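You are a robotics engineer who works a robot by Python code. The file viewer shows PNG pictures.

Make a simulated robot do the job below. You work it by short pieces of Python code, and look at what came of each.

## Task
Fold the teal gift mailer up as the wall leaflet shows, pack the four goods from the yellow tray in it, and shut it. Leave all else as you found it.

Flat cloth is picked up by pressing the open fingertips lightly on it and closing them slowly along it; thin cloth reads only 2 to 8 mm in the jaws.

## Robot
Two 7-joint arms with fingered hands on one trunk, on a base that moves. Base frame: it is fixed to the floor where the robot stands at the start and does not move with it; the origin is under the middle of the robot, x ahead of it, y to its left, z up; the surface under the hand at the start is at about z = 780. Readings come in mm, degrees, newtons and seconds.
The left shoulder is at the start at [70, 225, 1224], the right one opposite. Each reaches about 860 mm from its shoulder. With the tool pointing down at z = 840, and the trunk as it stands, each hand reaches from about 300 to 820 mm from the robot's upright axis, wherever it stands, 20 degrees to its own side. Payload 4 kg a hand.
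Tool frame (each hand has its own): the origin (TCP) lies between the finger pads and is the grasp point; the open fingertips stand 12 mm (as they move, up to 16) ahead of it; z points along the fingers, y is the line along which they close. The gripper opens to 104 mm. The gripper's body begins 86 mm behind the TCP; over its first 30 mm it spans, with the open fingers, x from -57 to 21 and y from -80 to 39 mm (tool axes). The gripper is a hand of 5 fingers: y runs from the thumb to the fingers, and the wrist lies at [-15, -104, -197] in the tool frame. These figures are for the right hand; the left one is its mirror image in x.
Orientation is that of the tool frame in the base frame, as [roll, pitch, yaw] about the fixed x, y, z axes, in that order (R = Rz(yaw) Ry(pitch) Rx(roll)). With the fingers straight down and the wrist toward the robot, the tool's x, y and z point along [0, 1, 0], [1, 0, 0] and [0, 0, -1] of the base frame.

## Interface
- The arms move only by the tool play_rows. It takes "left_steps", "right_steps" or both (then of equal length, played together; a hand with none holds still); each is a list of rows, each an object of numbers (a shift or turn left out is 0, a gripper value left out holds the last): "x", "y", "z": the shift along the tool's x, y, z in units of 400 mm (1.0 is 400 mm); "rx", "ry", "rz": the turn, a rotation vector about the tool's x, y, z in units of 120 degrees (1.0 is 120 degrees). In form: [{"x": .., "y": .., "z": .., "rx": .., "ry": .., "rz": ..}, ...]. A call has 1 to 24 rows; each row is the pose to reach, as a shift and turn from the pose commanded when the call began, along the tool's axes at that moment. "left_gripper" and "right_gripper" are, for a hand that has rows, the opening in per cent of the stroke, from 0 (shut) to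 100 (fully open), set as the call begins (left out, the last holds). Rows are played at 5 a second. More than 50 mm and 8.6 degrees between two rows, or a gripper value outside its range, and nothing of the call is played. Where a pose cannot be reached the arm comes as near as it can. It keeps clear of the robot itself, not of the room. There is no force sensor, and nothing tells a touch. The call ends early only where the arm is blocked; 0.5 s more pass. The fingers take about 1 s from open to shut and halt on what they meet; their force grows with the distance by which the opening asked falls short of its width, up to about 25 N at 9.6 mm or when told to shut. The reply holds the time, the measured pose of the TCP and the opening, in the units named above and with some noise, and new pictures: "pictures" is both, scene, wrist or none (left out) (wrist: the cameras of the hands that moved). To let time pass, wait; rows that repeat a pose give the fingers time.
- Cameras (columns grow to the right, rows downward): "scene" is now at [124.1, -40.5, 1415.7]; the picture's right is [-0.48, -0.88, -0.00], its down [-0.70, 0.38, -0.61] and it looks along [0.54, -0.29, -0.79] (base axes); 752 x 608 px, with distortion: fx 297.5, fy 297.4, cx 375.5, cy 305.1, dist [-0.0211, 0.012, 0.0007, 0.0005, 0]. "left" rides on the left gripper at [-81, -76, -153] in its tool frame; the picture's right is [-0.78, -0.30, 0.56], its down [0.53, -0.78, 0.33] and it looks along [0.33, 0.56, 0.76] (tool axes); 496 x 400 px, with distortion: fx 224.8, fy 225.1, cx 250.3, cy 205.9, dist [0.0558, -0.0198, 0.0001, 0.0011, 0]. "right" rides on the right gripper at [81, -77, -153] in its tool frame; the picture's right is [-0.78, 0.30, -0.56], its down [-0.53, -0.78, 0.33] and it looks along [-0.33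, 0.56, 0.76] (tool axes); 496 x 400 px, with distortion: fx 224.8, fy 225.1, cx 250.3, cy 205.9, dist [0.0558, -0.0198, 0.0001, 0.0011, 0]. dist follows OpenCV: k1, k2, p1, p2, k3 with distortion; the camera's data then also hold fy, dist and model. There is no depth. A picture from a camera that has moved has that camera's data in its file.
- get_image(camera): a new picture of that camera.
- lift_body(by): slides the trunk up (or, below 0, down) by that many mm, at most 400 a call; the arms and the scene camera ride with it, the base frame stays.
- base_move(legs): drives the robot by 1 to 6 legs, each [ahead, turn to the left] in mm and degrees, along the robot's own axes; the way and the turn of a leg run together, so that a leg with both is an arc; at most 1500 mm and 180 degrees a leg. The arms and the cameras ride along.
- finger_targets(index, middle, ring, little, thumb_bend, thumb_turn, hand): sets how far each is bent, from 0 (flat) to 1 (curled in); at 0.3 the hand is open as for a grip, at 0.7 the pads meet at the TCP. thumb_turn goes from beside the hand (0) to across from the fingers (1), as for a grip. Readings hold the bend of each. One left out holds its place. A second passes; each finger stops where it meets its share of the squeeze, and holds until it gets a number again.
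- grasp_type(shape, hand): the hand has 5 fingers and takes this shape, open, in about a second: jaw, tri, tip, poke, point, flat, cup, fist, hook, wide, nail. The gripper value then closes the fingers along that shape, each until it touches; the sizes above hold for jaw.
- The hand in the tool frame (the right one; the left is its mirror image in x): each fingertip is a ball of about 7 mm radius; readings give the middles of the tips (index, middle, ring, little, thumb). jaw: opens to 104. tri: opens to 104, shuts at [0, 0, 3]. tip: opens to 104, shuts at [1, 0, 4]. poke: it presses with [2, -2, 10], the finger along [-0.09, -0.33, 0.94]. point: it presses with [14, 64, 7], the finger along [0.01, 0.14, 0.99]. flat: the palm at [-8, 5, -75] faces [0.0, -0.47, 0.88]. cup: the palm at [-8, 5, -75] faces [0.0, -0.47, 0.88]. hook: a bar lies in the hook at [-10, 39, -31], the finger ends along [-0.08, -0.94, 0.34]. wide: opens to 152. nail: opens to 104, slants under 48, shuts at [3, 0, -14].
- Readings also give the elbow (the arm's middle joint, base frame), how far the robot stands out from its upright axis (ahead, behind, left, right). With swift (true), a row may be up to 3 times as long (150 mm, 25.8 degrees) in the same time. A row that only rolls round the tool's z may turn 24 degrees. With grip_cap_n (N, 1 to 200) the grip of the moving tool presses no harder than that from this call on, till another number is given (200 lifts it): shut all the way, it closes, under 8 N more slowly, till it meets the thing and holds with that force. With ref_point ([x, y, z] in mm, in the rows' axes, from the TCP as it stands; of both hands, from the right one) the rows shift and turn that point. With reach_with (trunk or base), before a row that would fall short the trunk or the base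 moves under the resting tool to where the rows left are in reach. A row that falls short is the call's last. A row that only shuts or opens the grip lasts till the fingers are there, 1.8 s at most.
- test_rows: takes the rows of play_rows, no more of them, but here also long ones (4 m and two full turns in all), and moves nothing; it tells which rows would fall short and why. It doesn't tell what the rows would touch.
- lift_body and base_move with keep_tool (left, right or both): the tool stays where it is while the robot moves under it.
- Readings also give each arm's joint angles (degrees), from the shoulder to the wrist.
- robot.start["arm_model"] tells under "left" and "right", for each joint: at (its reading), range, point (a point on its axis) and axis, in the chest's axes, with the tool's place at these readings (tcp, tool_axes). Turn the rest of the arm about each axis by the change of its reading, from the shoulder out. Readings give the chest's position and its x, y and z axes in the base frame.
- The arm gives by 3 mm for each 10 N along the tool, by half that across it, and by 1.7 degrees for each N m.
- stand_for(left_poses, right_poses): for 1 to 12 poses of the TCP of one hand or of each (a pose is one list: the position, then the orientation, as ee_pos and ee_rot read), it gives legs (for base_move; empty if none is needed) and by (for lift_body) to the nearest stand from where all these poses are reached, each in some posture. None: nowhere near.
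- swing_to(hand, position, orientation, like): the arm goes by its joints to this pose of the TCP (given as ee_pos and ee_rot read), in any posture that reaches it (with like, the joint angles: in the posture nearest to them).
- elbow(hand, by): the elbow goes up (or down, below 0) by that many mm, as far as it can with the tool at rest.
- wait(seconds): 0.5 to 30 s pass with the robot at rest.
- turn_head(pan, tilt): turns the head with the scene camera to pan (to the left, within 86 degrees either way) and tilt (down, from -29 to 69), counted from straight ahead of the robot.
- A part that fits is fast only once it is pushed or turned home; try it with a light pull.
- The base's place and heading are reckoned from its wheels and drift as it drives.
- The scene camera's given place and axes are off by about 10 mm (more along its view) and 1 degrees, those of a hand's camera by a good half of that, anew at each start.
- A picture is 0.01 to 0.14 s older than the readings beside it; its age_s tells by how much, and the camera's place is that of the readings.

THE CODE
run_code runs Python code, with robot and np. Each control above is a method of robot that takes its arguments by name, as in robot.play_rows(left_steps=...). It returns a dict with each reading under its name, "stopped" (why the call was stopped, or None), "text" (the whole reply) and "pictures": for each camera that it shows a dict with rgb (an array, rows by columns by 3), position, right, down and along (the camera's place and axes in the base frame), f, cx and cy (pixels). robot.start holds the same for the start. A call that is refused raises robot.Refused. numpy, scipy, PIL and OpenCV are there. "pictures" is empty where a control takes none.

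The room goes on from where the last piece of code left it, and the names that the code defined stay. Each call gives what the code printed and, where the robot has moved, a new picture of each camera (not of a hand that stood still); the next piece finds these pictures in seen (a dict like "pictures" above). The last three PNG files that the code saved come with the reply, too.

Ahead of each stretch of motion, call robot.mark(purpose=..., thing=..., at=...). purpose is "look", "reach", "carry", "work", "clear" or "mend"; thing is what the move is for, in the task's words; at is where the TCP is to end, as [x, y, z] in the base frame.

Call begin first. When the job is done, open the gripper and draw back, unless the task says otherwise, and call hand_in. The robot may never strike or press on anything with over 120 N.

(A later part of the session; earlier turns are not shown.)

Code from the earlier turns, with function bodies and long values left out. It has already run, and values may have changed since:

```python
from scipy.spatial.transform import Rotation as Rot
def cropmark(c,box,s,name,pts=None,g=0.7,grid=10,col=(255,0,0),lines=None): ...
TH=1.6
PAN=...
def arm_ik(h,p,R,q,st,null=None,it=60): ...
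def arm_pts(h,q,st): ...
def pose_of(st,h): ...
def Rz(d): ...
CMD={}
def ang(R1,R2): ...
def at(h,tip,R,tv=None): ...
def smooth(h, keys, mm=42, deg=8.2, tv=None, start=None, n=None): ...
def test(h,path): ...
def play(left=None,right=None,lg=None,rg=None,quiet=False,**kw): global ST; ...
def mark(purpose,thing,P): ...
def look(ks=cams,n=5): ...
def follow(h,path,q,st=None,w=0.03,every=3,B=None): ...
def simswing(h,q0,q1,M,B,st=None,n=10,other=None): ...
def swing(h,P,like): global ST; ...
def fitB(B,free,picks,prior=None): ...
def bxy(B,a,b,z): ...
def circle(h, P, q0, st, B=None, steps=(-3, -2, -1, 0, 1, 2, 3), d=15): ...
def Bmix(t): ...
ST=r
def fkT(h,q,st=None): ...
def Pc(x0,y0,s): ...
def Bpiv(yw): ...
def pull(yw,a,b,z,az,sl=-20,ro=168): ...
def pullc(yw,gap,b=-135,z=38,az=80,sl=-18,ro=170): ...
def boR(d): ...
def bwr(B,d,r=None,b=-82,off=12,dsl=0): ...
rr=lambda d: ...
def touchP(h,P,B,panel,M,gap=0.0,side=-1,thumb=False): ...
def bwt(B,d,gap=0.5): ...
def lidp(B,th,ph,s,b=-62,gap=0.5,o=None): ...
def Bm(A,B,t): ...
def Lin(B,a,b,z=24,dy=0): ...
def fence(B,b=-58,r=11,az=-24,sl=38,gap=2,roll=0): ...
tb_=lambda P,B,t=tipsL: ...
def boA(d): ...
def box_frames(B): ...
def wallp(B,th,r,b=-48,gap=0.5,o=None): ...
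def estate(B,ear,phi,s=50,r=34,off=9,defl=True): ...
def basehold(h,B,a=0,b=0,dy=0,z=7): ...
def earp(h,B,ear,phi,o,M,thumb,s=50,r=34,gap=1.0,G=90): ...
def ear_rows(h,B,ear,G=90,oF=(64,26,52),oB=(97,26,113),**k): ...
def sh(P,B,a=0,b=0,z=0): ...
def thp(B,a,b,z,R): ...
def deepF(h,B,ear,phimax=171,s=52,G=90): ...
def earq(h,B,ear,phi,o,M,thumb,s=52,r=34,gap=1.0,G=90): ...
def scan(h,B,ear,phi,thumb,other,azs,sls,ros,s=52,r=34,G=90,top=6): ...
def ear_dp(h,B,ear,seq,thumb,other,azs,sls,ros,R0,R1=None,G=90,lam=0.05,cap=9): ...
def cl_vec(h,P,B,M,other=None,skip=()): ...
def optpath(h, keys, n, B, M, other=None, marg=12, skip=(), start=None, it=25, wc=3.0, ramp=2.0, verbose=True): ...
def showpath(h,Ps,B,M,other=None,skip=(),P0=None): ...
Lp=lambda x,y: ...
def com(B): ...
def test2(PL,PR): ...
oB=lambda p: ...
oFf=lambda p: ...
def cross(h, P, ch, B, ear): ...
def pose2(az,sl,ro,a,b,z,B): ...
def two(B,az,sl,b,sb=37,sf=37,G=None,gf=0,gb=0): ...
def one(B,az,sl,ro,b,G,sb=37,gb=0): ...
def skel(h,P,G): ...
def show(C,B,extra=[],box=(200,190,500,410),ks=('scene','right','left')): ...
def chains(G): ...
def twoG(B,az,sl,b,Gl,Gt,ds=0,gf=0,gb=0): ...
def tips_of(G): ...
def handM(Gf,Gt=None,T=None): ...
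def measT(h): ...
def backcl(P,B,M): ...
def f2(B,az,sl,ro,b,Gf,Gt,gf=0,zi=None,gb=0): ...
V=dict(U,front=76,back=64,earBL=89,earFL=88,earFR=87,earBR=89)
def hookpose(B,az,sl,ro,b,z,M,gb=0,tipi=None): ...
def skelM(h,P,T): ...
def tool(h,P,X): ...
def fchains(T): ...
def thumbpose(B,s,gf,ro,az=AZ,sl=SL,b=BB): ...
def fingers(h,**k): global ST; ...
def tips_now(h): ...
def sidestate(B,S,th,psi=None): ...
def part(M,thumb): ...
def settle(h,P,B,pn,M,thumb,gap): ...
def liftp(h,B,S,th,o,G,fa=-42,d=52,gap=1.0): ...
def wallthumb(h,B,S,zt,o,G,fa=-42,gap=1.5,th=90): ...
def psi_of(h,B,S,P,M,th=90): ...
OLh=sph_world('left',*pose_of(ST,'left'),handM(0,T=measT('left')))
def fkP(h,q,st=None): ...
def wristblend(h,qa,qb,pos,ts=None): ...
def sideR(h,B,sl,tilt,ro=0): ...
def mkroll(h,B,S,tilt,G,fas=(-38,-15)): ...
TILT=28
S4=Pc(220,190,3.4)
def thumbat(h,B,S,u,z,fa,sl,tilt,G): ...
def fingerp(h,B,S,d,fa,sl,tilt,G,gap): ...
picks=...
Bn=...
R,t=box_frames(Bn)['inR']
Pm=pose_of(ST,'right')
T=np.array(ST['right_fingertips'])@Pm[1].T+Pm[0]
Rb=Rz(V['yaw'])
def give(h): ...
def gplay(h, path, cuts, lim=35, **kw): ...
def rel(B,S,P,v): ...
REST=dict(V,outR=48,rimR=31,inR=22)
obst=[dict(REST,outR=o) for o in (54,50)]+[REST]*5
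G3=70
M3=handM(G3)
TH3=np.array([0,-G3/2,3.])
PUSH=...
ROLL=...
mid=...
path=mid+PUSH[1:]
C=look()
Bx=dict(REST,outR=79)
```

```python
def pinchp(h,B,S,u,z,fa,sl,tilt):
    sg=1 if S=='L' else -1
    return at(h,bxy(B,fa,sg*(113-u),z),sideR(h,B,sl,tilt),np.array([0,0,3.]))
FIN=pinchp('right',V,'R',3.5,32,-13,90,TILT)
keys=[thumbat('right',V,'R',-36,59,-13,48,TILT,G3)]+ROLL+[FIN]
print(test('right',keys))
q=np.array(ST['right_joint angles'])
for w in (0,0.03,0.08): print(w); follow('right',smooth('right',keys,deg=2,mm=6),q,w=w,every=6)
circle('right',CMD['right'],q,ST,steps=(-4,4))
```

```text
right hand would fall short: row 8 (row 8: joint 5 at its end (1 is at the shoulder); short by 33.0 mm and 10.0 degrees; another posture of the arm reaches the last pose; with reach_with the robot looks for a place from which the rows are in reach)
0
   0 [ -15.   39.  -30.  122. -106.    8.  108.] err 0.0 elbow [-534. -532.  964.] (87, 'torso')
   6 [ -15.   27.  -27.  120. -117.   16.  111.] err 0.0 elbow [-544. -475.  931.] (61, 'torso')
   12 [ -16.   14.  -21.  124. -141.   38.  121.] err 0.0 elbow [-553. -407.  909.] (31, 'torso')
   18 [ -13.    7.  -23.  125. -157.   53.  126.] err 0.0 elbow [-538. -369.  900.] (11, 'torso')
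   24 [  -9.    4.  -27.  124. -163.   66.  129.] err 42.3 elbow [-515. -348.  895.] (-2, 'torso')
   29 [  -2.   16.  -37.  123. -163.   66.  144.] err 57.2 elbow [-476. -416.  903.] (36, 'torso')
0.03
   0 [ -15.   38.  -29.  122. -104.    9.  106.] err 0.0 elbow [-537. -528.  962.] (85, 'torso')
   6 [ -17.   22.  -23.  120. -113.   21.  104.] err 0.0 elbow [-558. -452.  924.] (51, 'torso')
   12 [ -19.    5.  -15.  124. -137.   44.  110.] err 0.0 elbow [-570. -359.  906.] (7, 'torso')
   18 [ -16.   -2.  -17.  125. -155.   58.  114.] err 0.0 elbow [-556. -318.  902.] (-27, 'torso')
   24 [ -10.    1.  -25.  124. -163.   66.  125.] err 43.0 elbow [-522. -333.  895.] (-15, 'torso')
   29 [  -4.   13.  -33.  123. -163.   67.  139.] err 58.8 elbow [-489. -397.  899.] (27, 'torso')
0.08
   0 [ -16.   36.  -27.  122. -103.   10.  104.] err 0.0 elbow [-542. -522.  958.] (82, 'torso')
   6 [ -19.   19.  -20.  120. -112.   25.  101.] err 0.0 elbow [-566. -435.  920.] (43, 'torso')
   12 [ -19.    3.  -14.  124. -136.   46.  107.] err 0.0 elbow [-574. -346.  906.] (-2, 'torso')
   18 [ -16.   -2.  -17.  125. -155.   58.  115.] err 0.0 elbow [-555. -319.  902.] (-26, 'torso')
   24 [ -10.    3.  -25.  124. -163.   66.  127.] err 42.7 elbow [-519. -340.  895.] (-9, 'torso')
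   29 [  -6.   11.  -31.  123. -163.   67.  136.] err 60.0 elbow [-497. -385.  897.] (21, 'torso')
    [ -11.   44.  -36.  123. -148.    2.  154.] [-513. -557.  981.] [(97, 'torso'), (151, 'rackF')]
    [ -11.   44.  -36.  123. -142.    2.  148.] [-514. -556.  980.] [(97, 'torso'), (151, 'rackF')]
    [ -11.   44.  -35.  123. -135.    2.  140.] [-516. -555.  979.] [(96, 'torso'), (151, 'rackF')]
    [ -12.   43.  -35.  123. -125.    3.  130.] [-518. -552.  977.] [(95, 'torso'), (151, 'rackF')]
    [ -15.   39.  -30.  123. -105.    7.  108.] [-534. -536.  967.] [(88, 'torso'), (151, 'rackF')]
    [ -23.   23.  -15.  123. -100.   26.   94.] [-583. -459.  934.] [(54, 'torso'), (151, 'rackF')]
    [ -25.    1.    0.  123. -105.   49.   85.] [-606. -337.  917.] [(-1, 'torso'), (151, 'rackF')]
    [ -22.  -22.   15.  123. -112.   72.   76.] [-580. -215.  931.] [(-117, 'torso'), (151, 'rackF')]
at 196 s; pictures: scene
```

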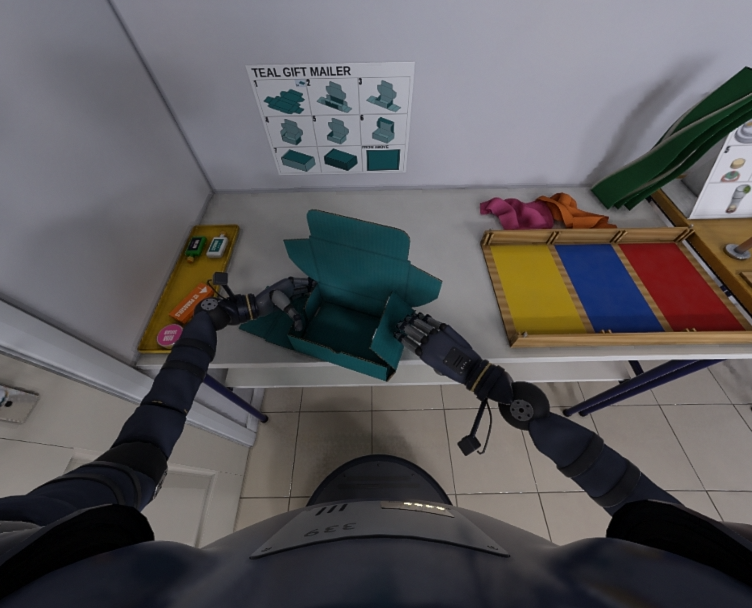

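```python
K1=thumbat('right',V,'R',-34,58,-13,50,TILT,G3)
for j3 in (-50,-60,-70):
    q1,e=arm_ik('right',*K1,np.array([5,50,j3,123,-85,-15,95.]),ST,null=lambda x:np.eye(7)[2]*np.clip(j3-x[2],-8,8)*np.pi/180,it=100)
    print(q1.round(),round(e,2),arm_pts('right',q1,ST)[1].round())
    P0m=fkP('right',q)
    for t in (0.25,0.5,0.75,1):
        P=fkP('right',q+(q1-q)*t); print('    ',t,'thumb',rel(V,'R',P,TH3),'index',rel(V,'R',P,np.array([6,35,4.])),round(ang(P[1],K1[1]),1))
    follow('right',smooth('right',ROLL+[FIN],deg=2,mm=6,start=K1),q1,w=0.0,every=12)
```

```text
[  0.  47. -50. 121. -48.  -9.  56.] 0.0 [-470. -565.  987.]
     0.25 thumb [-14. -39.  77.] index [-21.  14. 123.] 4.8
     0.5 thumb [-14. -31.  79.] index [-21.  21. 126.] 5.6
     0.75 thumb [-13. -29.  73.] index [-19.  24. 118.] 3.9
     1 thumb [-13. -34.  58.] index [-18.  22. 100.] 0.0
   0 [  1.  46. -51. 121. -48.  -9.  56.] err 0.0 elbow [-467. -563.  984.] (101, 'torso')
   12 [ 34.  46. -82. 125. -14. -38.  34.] err 0.0 elbow [-345. -559. 1023.] (111, 'torso')
   24 [ 46.  38. -91. 123.   7. -58.  20.] err 0.0 elbow [-289. -526. 1035.] (106, 'torso')
   25 [ 46.  38. -91. 122.   7. -58.  20.] err 0.0 elbow [-289. -526. 1035.] (106, 'torso')
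[  8.  50. -60. 121. -63. -15.  75.] 0.0 [-442. -579. 1004.]
     0.25 thumb [-16. -33.  79.] index [-24.  19. 126.] 5.3
     0.5 thumb [-18. -23.  81.] index [-26.  28. 129.] 6.2
     0.75 thumb [-17. -24.  74.] index [-24.  29. 120.] 4.4
     1 thumb [-13. -34.  58.] index [-18.  22. 100.] 0.0
   0 [  9.  50. -61. 121. -62. -15.  74.] err 0.0 elbow [-440. -576. 1002.] (109, 'torso')
   12 [ 40.  46. -89. 125. -17. -40.  41.] err 0.0 elbow [-326. -560. 1039.] (114, 'torso')
   24 [ 52.  38. -98. 123.   6. -57.  27.] err 0.0 elbow [-270. -524. 1055.] (110, 'torso')
   25 [ 52.  38. -98. 122.   6. -57.  26.] err 0.0 elbow [-270. -524. 1055.] (110, 'torso')
[ 17.  53. -70. 121. -68. -20.  83.] 0.0 [-417. -587. 1020.]
     0.25 thumb [-19. -26.  83.] index [-27.  25. 130.] 6.2
     0.5 thumb [-23. -14.  85.] index [-32.  36. 134.] 7.4
     0.75 thumb [-21. -17.  77.] index [-29.  35. 123.] 5.3
     1 thumb [-13. -34.  58.] index [-18.  22. 100.] 0.0
   0 [ 17.  52. -70. 121. -67. -20.  83.] err 0.0 elbow [-415. -584. 1018.] (114, 'torso')
   12 [ 44.  46. -93. 125. -19. -40.  45.] err 0.0 elbow [-316. -560. 1048.] (115, 'torso')
   24 [  56.   37. -102.  123.    5.  -57.   30.] err 0.0 elbow [-259. -522. 1067.] (111, 'torso')
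   25 [  56.   37. -102.  122.    5.  -57.   30.] err 0.0 elbow [-259. -522. 1067.] (111, 'torso')
at 196 s; pictures: none, as the robot has not moved
```

```python
for tl in ((36,40,38,34,31,28,28),(38,44,44,38,33,28,28),(35,42,48,44,36,30,28)):
    ks=[thumbat('right',V,'R',-36,59,-13,47,tl[0],G3)]+[wallthumb('right',V,'R',zt,(sl,t_),G3,fa=-15,gap=g) for (zt,sl,g),t_ in zip(((57,49,6),(57,55,2.5),(57,62,2.5),(57,69,2.5),(56,76,2.5),(54,82,3)),tl[1:])]
    print(tl,test('right',ks+[FIN])[:120])
    follow('right',smooth('right',ks+[FIN],deg=2,mm=6),q,w=0.01,every=7)
```

```text
(36, 40, 38, 34, 31, 28, 28) right hand would fall short: row 8 (row 8: joint 5 at its end (1 is at the shoulder); short by 33.0 mm and 10.0 degrees;
   0 [ -16.   38.  -29.  122. -106.    7.  107.] err 0.0 elbow [-539. -529.  962.] (85, 'torso')
   7 [ -22.   17.  -25.  120. -117.   11.   93.] err 0.0 elbow [-587. -424.  923.] (29, 'torso')
   14 [ -23.   -0.  -14.  124. -140.   41.  102.] err 0.0 elbow [-593. -326.  912.] (-23, 'torso')
   21 [ -17.   -5.  -16.  126. -158.   60.  111.] err 0.0 elbow [-558. -298.  904.] (-43, 'torso')
   28 [  -8.    5.  -28.  124. -163.   67.  130.] err 54.2 elbow [-511. -355.  895.] (3, 'torso')
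   31 [  -3.   14.  -34.  123. -163.   66.  140.] err 58.3 elbow [-485. -403.  900.] (30, 'torso')
(38, 44, 44, 38, 33, 28, 28) right hand would fall short: row 8 (row 8: joint 5 at its end (1 is at the shoulder); short by 33.0 mm and 10.0 degrees;
   0 [ -16.   38.  -29.  122. -106.    7.  107.] err 0.0 elbow [-539. -530.  963.] (85, 'torso')
   7 [ -22.   21.  -27.  119. -114.    5.   90.] err 0.0 elbow [-584. -441.  928.] (35, 'torso')
   14 [ -27.   -2.  -15.  123. -135.   32.   91.] err 0.0 elbow [-612. -317.  920.] (-35, 'torso')
   21 [ -21.   -8.  -14.  126. -152.   54.  103.] err 0.0 elbow [-581. -286.  912.] (-54, 'torso')
   28 [ -13.   -5.  -20.  125. -163.   67.  118.] err 32.3 elbow [-537. -300.  899.] (-43, 'torso')
   34 [  -3.   14.  -34.  123. -163.   66.  140.] err 58.3 elbow [-486. -402.  900.] (29, 'torso')
(35, 42, 48, 44, 36, 30, 28) right hand would fall short: row 7, 8 (row 7: the arm would meet the robot's body; short by 3.0 mm and 4.0 degrees; anot
   0 [ -16.   38.  -29.  122. -106.    7.  107.] err 0.0 elbow [-539. -528.  962.] (85, 'torso')
   7 [ -23.   17.  -26.  119. -117.    8.   91.] err 0.0 elbow [-589. -423.  923.] (24, 'torso')
   14 [ -29.   -3.  -16.  122. -135.   27.   85.] err 0.0 elbow [-622. -311.  925.] (-44, 'torso')
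   21 [ -24.  -10.  -13.  125. -151.   50.   97.] err 0.0 elbow [-594. -272.  919.] (-65, 'torso')
   28 [ -15.   -8.  -18.  125. -163.   66.  112.] err 19.6 elbow [-548. -282.  904.] (-58, 'torso')
   35 [  -4.   14.  -34.  123. -163.   67.  140.] err 58.4 elbow [-486. -402.  900.] (29, 'torso')
at 196 s; pictures: scene
```

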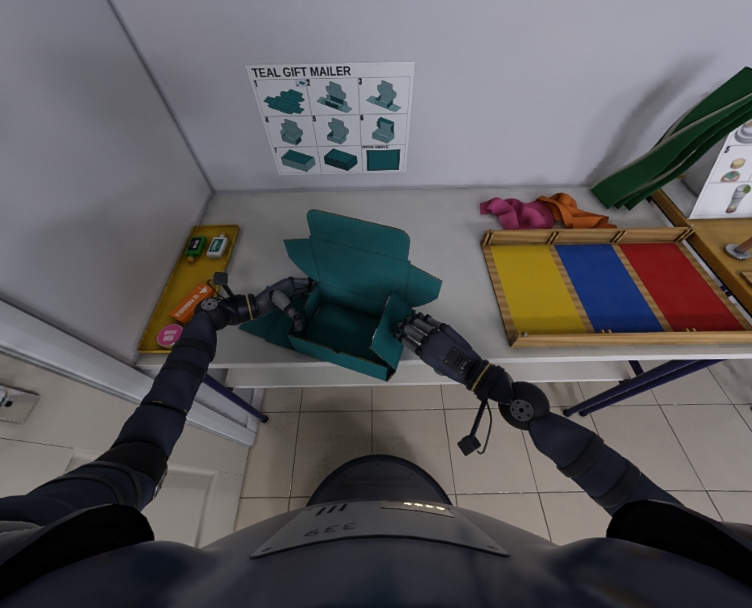

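```python
import inspect
C=look()
B=dict(V,outR=80,rimR=31,inR=22)
show(C,B)
q=np.array(ST['right_joint angles']); print(q)
print(len(ROLL))
for P in ROLL: print(P[0].round(1), Rot.from_matrix(P[1]).as_euler('xyz',degrees=True).round())
print('CMD',CMD['right'][0].round(1),Rot.from_matrix(CMD['right'][1]).as_euler('xyz',degrees=True).round())
print('K1',K1[0].round(1),Rot.from_matrix(K1[1]).as_euler('xyz',degrees=True).round())
print('FIN',FIN[0].round(1),Rot.from_matrix(FIN[1]).as_euler('xyz',degrees=True).round())
```

```text
[ -15.4   38.8  -28.9  122.8 -106.1    8.2  108.5]
6
[-140.1 -145.3  861.1] [135.  21. 140.]
[-138.  -139.8  858.3] [142.  23. 142.]
[-137.1 -137.5  854.9] [149.  24. 145.]
[-136.4 -135.6  851.1] [157.  26. 148.]
[-135.8 -134.1  846.1] [164.  27. 152.]
[-135.7 -133.7  840.6] [171.  28. 155.]
CMD [-150.3 -182.5  871.4] [134.  20. 139.]
K1 [-144.7 -162.9  860.8] [136.  21. 140.]
FIN [-140.3 -151.4  812.9] [180.  28. 159.]
at 196 s; pictures: s.png, r.png, l.png
```

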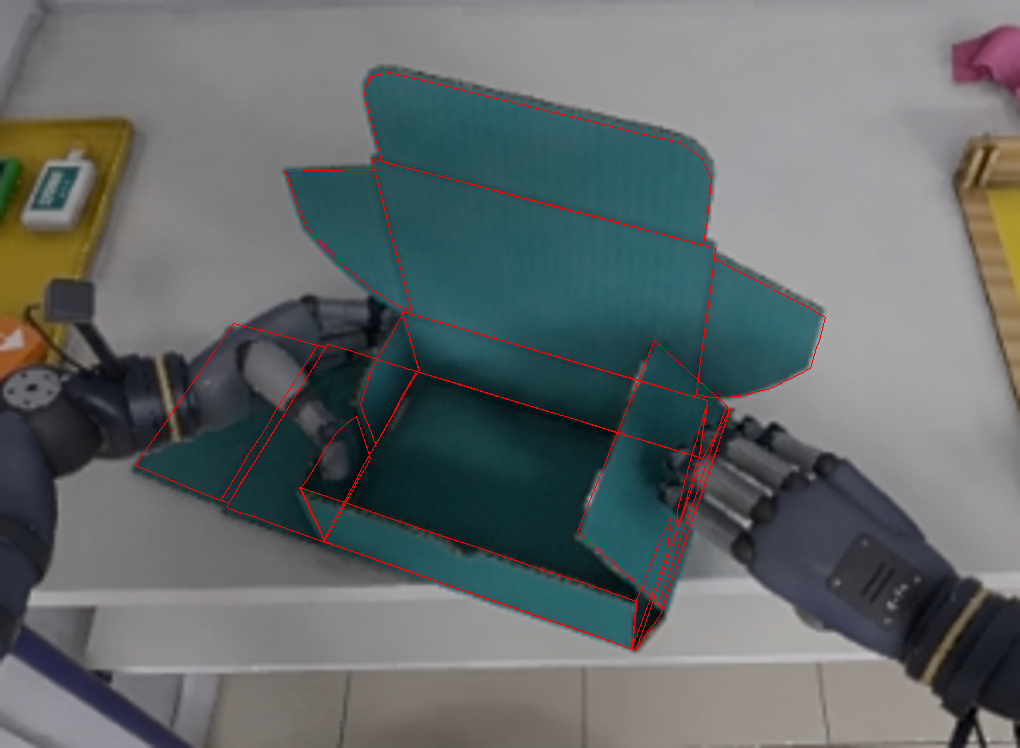

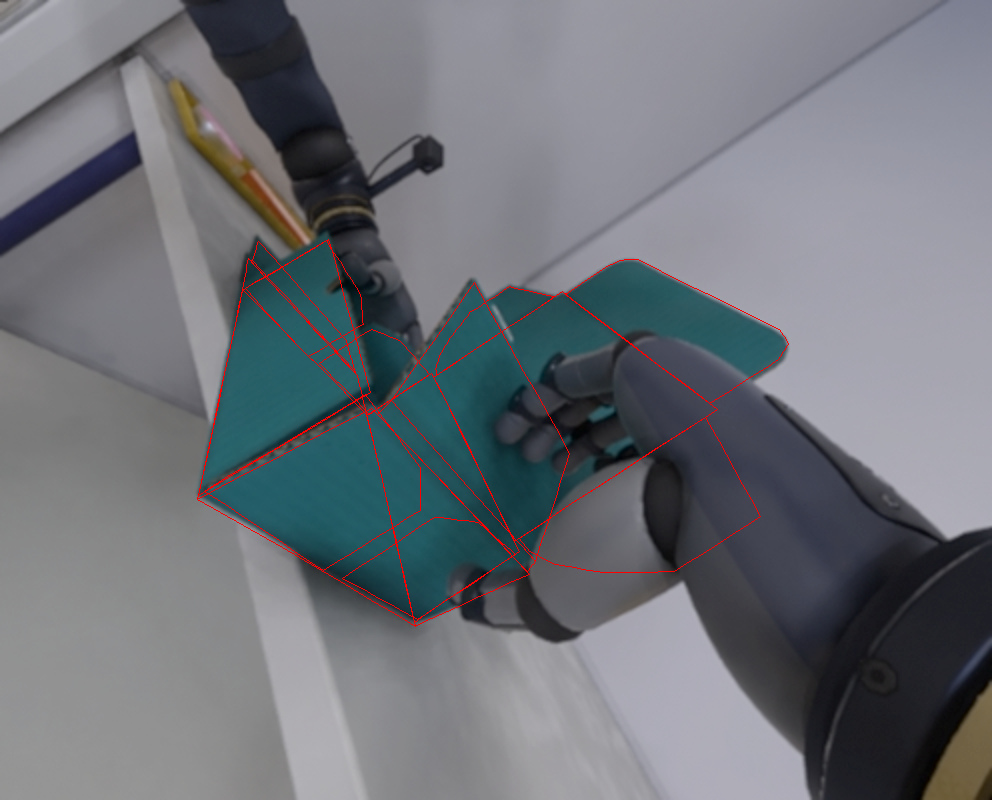

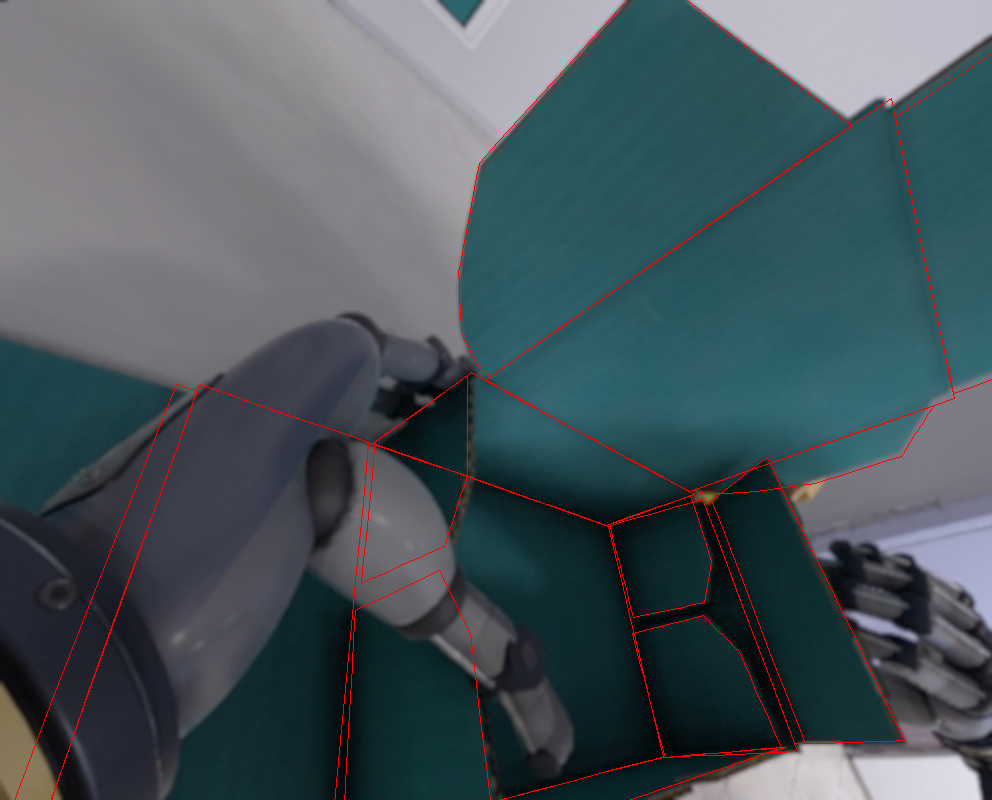

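```python
q0=np.array(ST['right_joint angles'])
q1,e=arm_ik('right',K1[0],K1[1],np.array([0,47,-50,121,-48,-9,56.]),ST)
print(q1.round(),e)
Bn=dict(V,outR=85,rimR=35,inR=28)
simswing('right',q0,q1,M3,Bn,other=OLh)
path=smooth('right',list(ROLL),mm=14,deg=6,start=K1); print(len(path))
qe,w=follow('right',path+[FIN],q1,B=V,every=2); print(w)
for P in [K1]+list(ROLL):
    print(rel(V,'R',P,np.array([0,-G3/2,3.])),rel(V,'R',P,np.array([6,G3/2,4.])),psi_of('right',V,'R',P,M3))
print(rel(V,'R',FIN,np.array([0,-8,3.])),rel(V,'R',FIN,np.array([6,7,4.])))
print(ST['right_fingertips'],ST['right_grip_width'],ST['right_bend'])
```

```text
[  0.  47. -50. 121. -48.  -9.  56.] 0.047768503180771284
  0.0 [-151. -183.  871.] (24.7, 'inR', 1) (152, 'rackF')
  0.1 [-150. -176.  876.] (26.7, 'inR', 1) (152, 'rackF')
  0.2 [-150. -171.  880.] (28.0, 'inR', 1) (153, 'rackF')
  0.3 [-149. -166.  883.] (28.5, 'inR', 1) (153, 'rackF')
  0.4 [-148. -163.  884.] (28.1, 'inR', 1) (154, 'rackF')
  0.5 [-147. -161.  884.] (26.7, 'inR', 1) (154, 'rackF')
  0.6 [-146. -160.  882.] (24.3, 'inR', 1) (154, 'rackF')
  0.7 [-145. -160.  879.] (20.8, 'inR', 1) (154, 'rackF')
  0.8 [-144. -160.  874.] (16.2, 'inR', 1) (155, 'rackF')
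  0.9 [-144. -161.  868.] (10.6, 'inR', 1) (155, 'rackF')
  1.0 [-145. -163.  861.] (4.1, 'inR', 1) (154, 'rackF')
8
   0 [  2.  46. -51. 121. -47. -10.  56.] err 0.0 elbow [-465. -559.  982.] (100, 'torso')
   2 [ 19.  48. -69. 122. -35. -23.  49.] err 0.0 elbow [-402. -567. 1002.] (108, 'torso')
   4 [ 33.  46. -82. 125. -16. -37.  36.] err 0.0 elbow [-348. -561. 1023.] (111, 'torso')
   6 [ 41.  42. -86. 125.  -1. -50.  26.] err 0.0 elbow [-311. -541. 1029.] (108, 'torso')
   8 [ 44.  38. -89. 122.   7. -58.  18.] err 0.0 elbow [-296. -526. 1028.] (105, 'torso')
18.58914284420902
[-13. -34.  58.] [-18.  22. 100.] (np.float64(69.0), 23, 4)
[-15. -15.  58.] [-20.  40. 101.] (np.float64(77.0), 38, 4)
[-15. -12.  58.] [-20.  47.  95.] (np.float64(86.0), 43, 4)
[-15. -12.  58.] [-20.  52.  87.] (np.float64(95.0), 45, 4)
[-15. -12.  58.] [-20.  55.  79.] (np.float64(104.0), 48, 4)
[-15. -12.  57.] [-20.  57.  70.] (np.float64(113.0), 51, 4)
[-15. -13.  55.] [-20.  57.  61.] (np.float64(121.0), 53, 4)
[-13.  -4.  32.] [-18.  11.  28.]
[[5.6, 34.8, 3.7], [-10.7, 35.2, 3.5], [-26.7, 36.6, 0.6], [-42.4, 38.0, -12.0], [-0.5, -36.3, 2.7]] 56.1 [0.48, 0.48, 0.48, 0.48, 0.49, 1.0]
at 196 s; pictures: none, as the robot has not moved
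```

```python
mark('work','right side wall of the mailer',K1)
swing('right',K1,q1)
print('give',give('right'))
path=smooth('right',list(ROLL),mm=14,deg=6)
print(test('right',path+[FIN]))
C=look()
show(C,dict(V,outR=84,rimR=38,inR=30))
```

```text
stopped: None t 197.6 chest z 1223.4
  right tcp [-145.1 -162.9  860.5] off [-0.3  0.1 -0.3] 0.2 deg w 56.4 idx [-137.  -132.5  878.7] thumb [-153.  -188.1  835.5] elbow [-471. -562.  984.] 
     q [-0.3, 46.3, -49.1, 121.3, -45.5, -8.8, 53.6] bend [0.48, 0.48, 0.48, 0.48, 0.49, 1.0]
give 3.184212278749874
every row is in reach
at 198 s; pictures: scene, right, s.png, r.png, l.png
```

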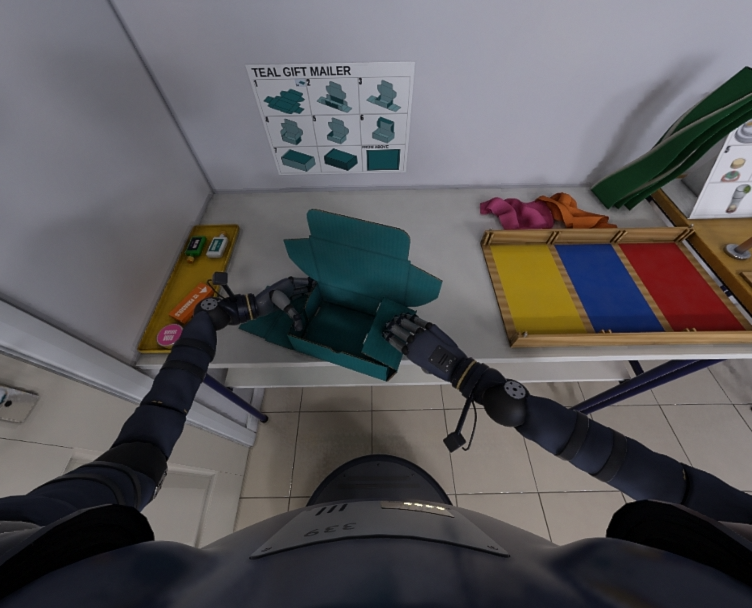

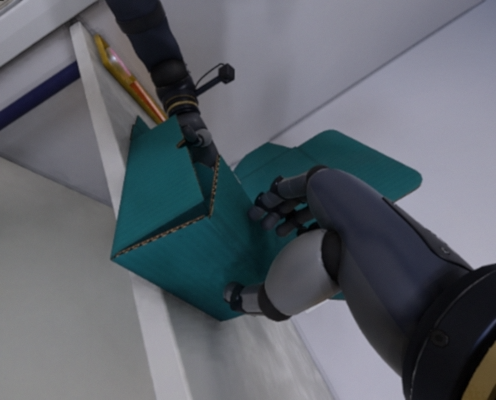

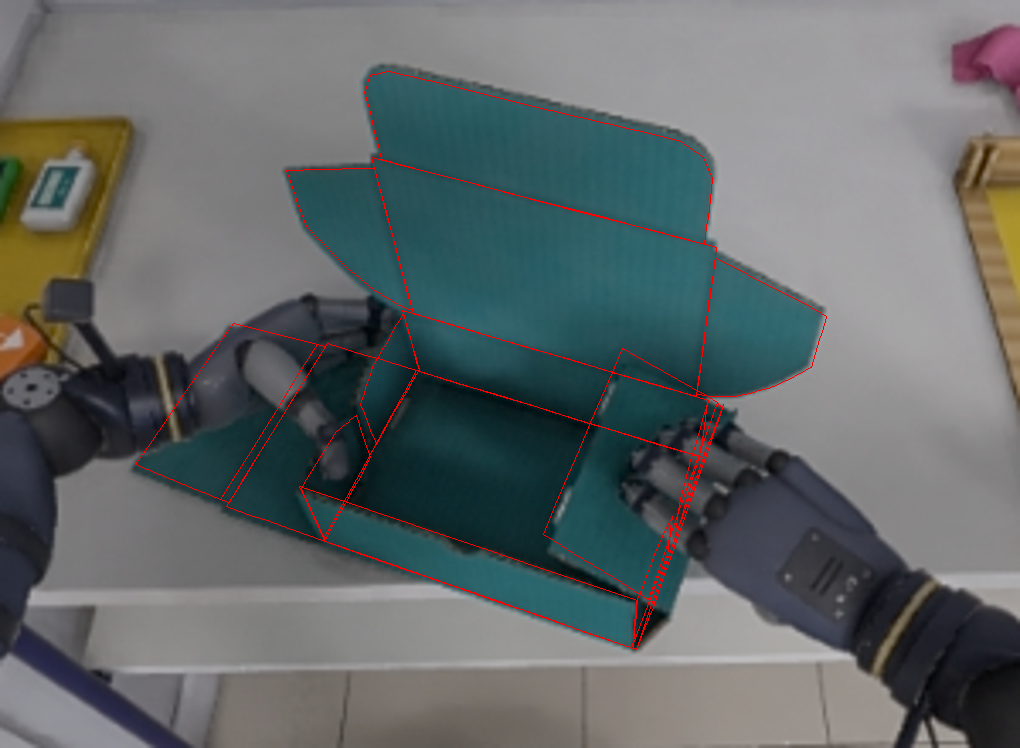

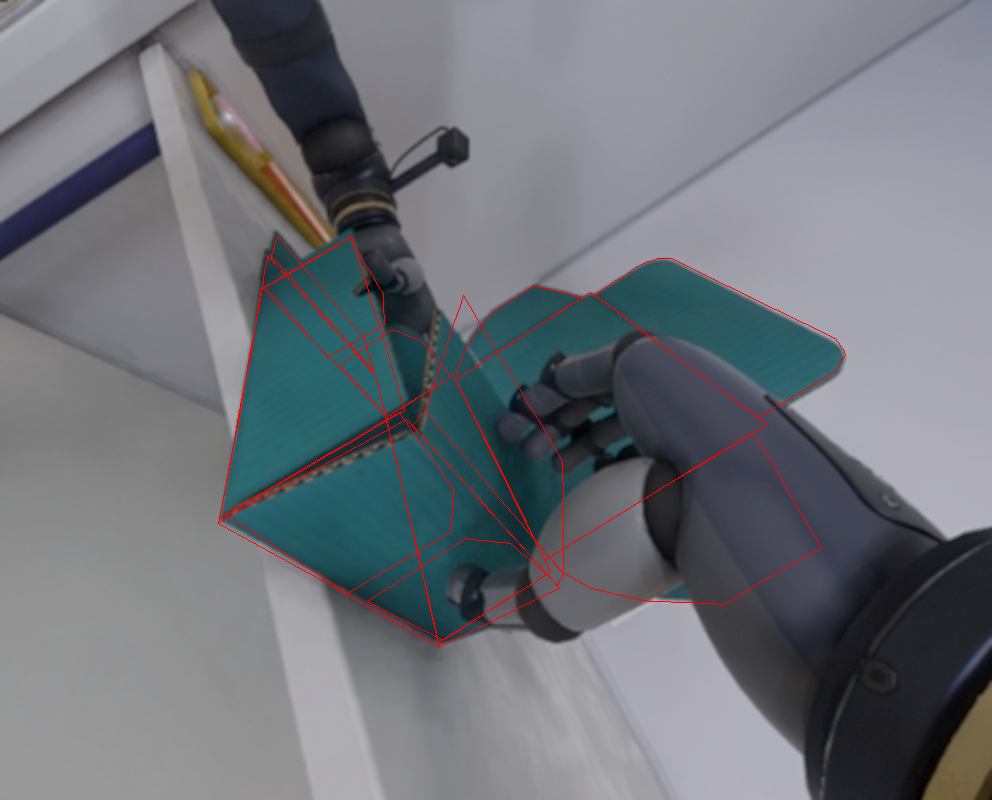

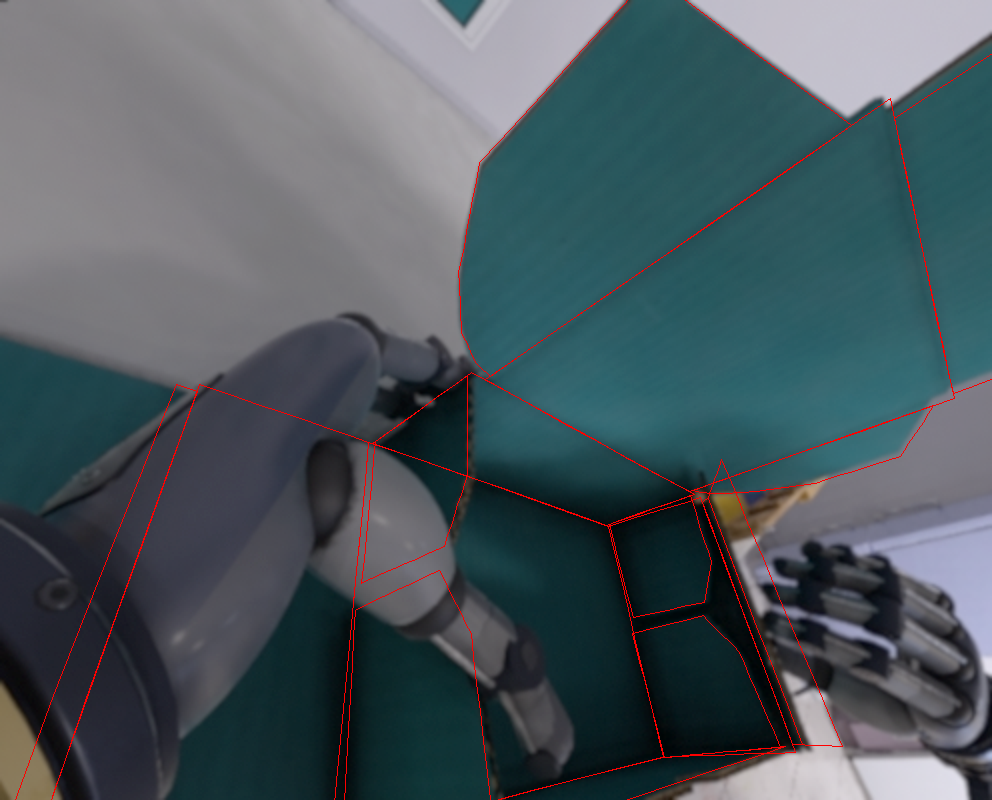

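```python
for k in ['base','front','back','outR','rimR','inR','earFR','earBR']: print(k,PAN[k][1],np.array(PAN[k][3]).tolist())
print(TH)
cropmark(C['right'],(150,130,290,260),7,'a.png',grid=10)
cropmark(C['scene'],(345,290,425,390),9,'b.png',grid=10)
cropmark(C['left'],(300,210,440,400),5,'c.png',grid=10)
```

```text
base None [[-74.5, -113.0], [74.5, -113.0], [74.5, 113.0], [-74.5, 113.0]]
front (-74.5, 0) [[-74.5, -111.0], [-74.5, 111.0], [-149.0, 111.0], [-149.0, -111.0]]
back (74.5, 0) [[74.5, -110.5], [149.7, -110.5], [149.7, 110.5], [74.5, 110.5]]
outR (0, -113) [[-74.5, -113.0], [74.5, -113.0], [74.5, -189.0], [-74.5, -189.0]]
rimR (0, -189) [[-71, -189], [71, -189], [71, -196], [-71, -196]]
inR (0, -196) [[-71.0, -196.0], [71.0, -196.0], [67.5, -268.5], [-67.5, -268.5]]
earFR (0, -110.5) [[-77.0, -110.5], [-77.0, -180.0], [-131.0, -180.0], [-144.5, -157.0], [-147.0, -110.5]]
earBR (0, -110.5) [[77.0, -110.5], [77.0, -180.0], [131.0, -180.0], [144.5, -157.0], [147.0, -110.5]]
1.6
at 198 s; pictures: a.png, b.png, c.png
```

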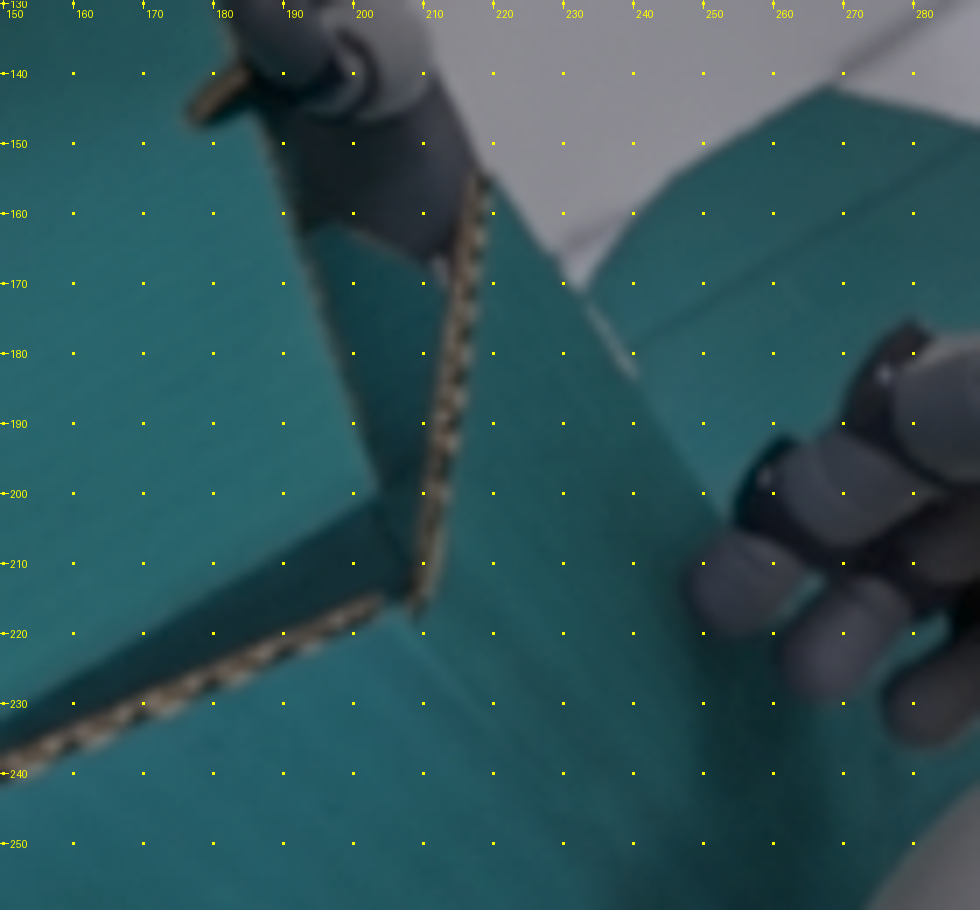

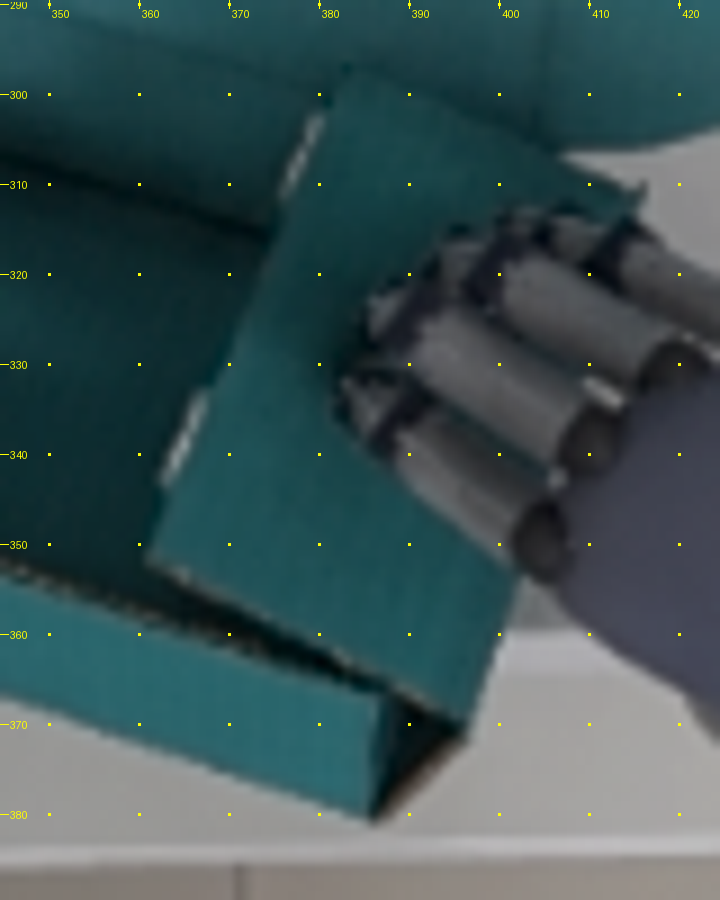

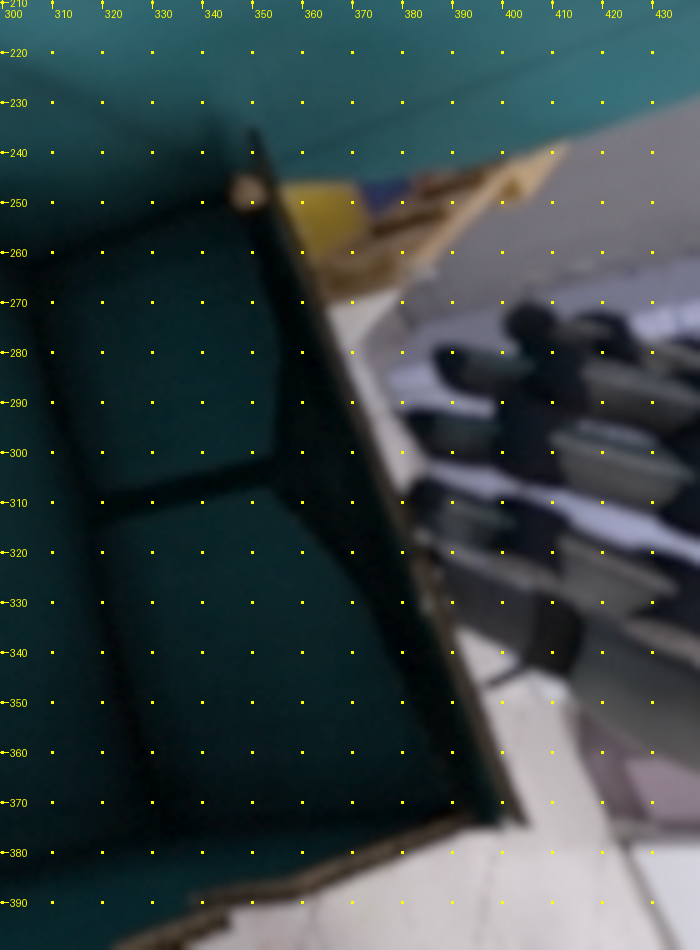

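```python
RP=smooth('right',list(ROLL),mm=14,deg=6)
mark('work','right inner wall of the mailer',RP[-1])
ok=gplay('right',RP[:5],[2],lim=30)
C=look()
show(C,dict(V,outR=89,rimR=60,inR=45))
```

```text
stopped: None t 198.5 chest z 1223.3
  right tcp [-139.6 -143.5  860.1] off [-0.2 -0.  -0.6] 0.5 deg w 55.2 idx [-132.6 -115.1  876.5] thumb [-147.6 -168.8  835.2] elbow [-449. -558.  978.] 
     q [4.9, 44.5, -54.8, 120.5, -43.0, -12.9, 51.4] bend [0.5, 0.48, 0.48, 0.48, 0.49, 1.0]
   force est 4 N after row 2
stopped: None t 199.6 chest z 1223.4
  right tcp [-137.5 -137.2  855.2] off [-1.  -1.2  3. ] 0.6 deg w 56.9 idx [-126.2 -102.5  865.1] thumb [-147.4 -168.2  838.8] elbow [-357. -561. 1017.] 
     q [31.3, 46.2, -79.2, 125.3, -15.0, -36.2, 33.4] bend [0.47, 0.48, 0.48, 0.48, 0.49, 1.0]
   force est 13 N after row 5
at 200 s; pictures: scene, right, s.png, r.png, l.png
```

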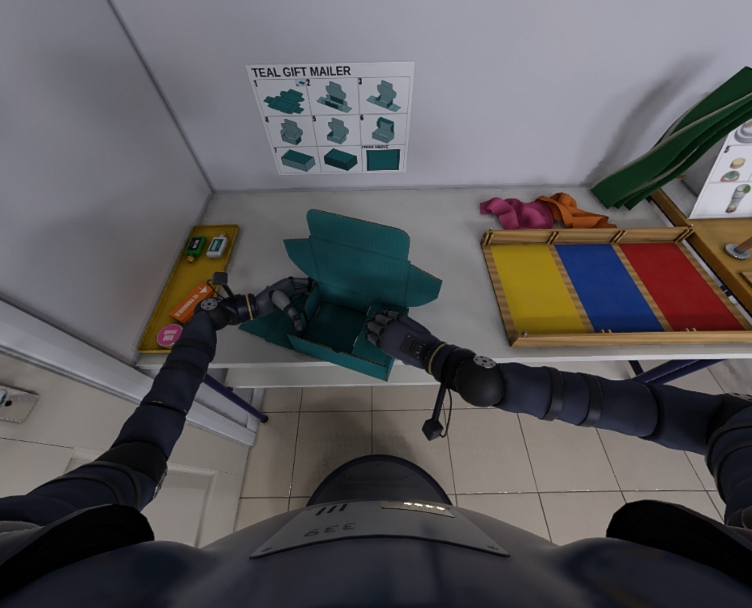

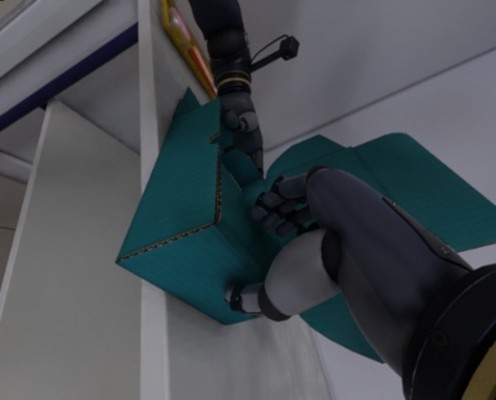

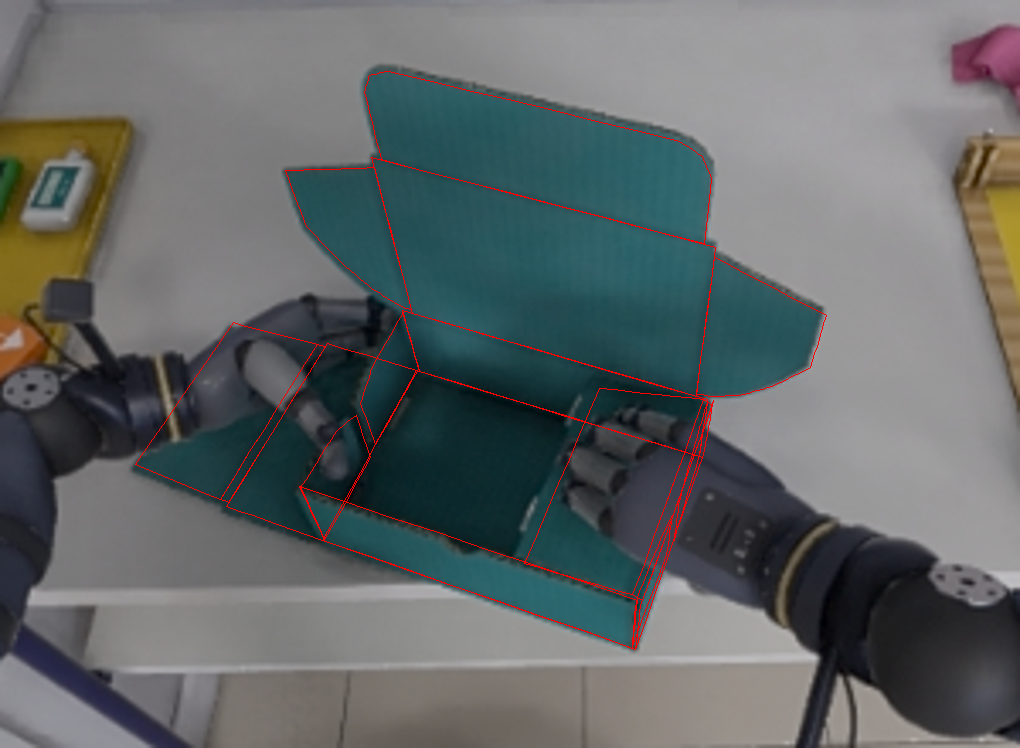

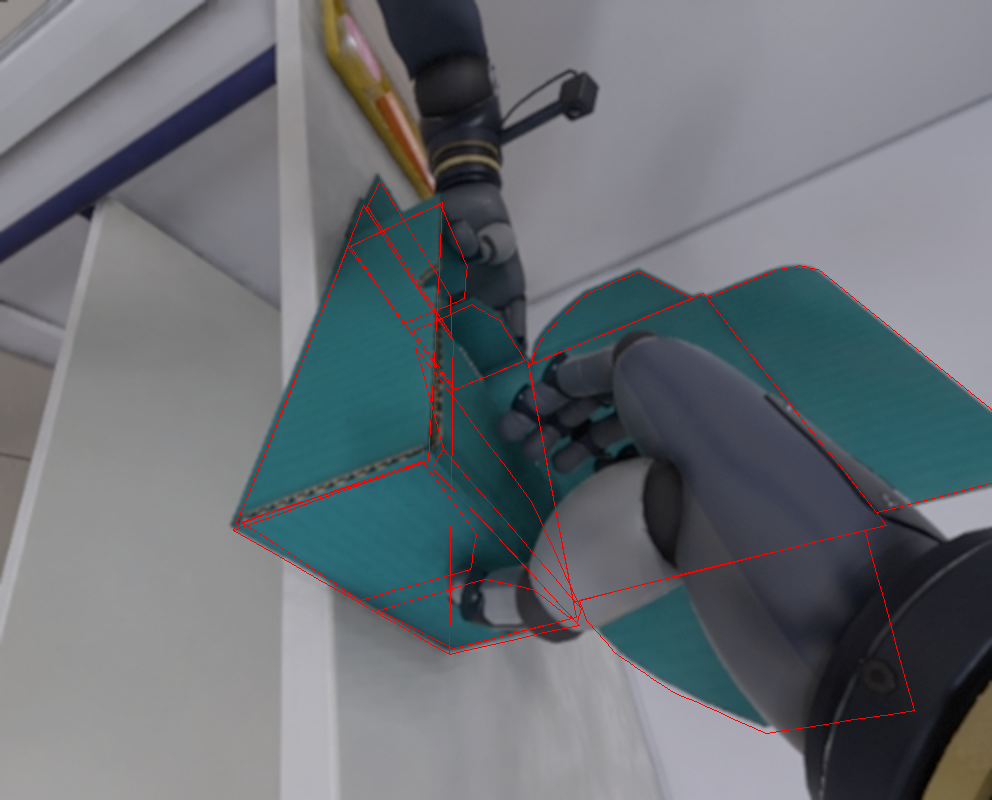

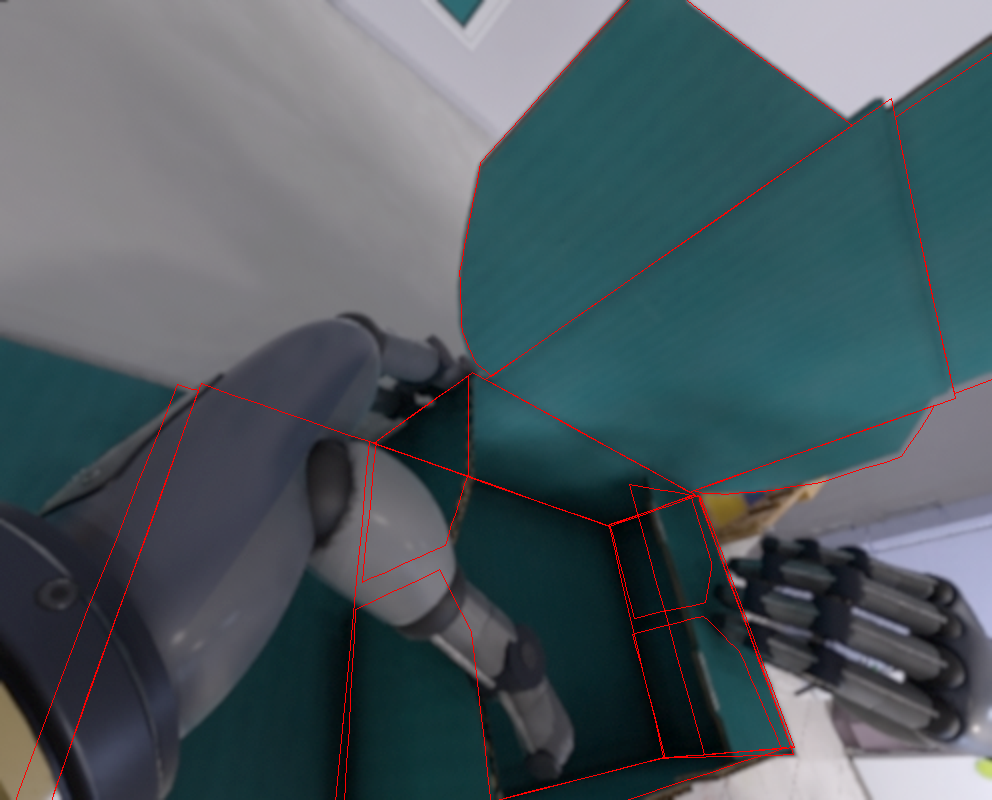

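```python
C=look(n=8)
cropmark(C['right'],(160,110,280,260),7,'a.png',grid=10,g=0.6)
cropmark(C['scene'],(340,295,410,390),11,'b.png',grid=10,g=0.6)
cropmark(C['left'],(300,220,420,400),6,'c.png',grid=10,g=0.5)
```

```text
at 200 s; pictures: a.png, b.png, c.png
```

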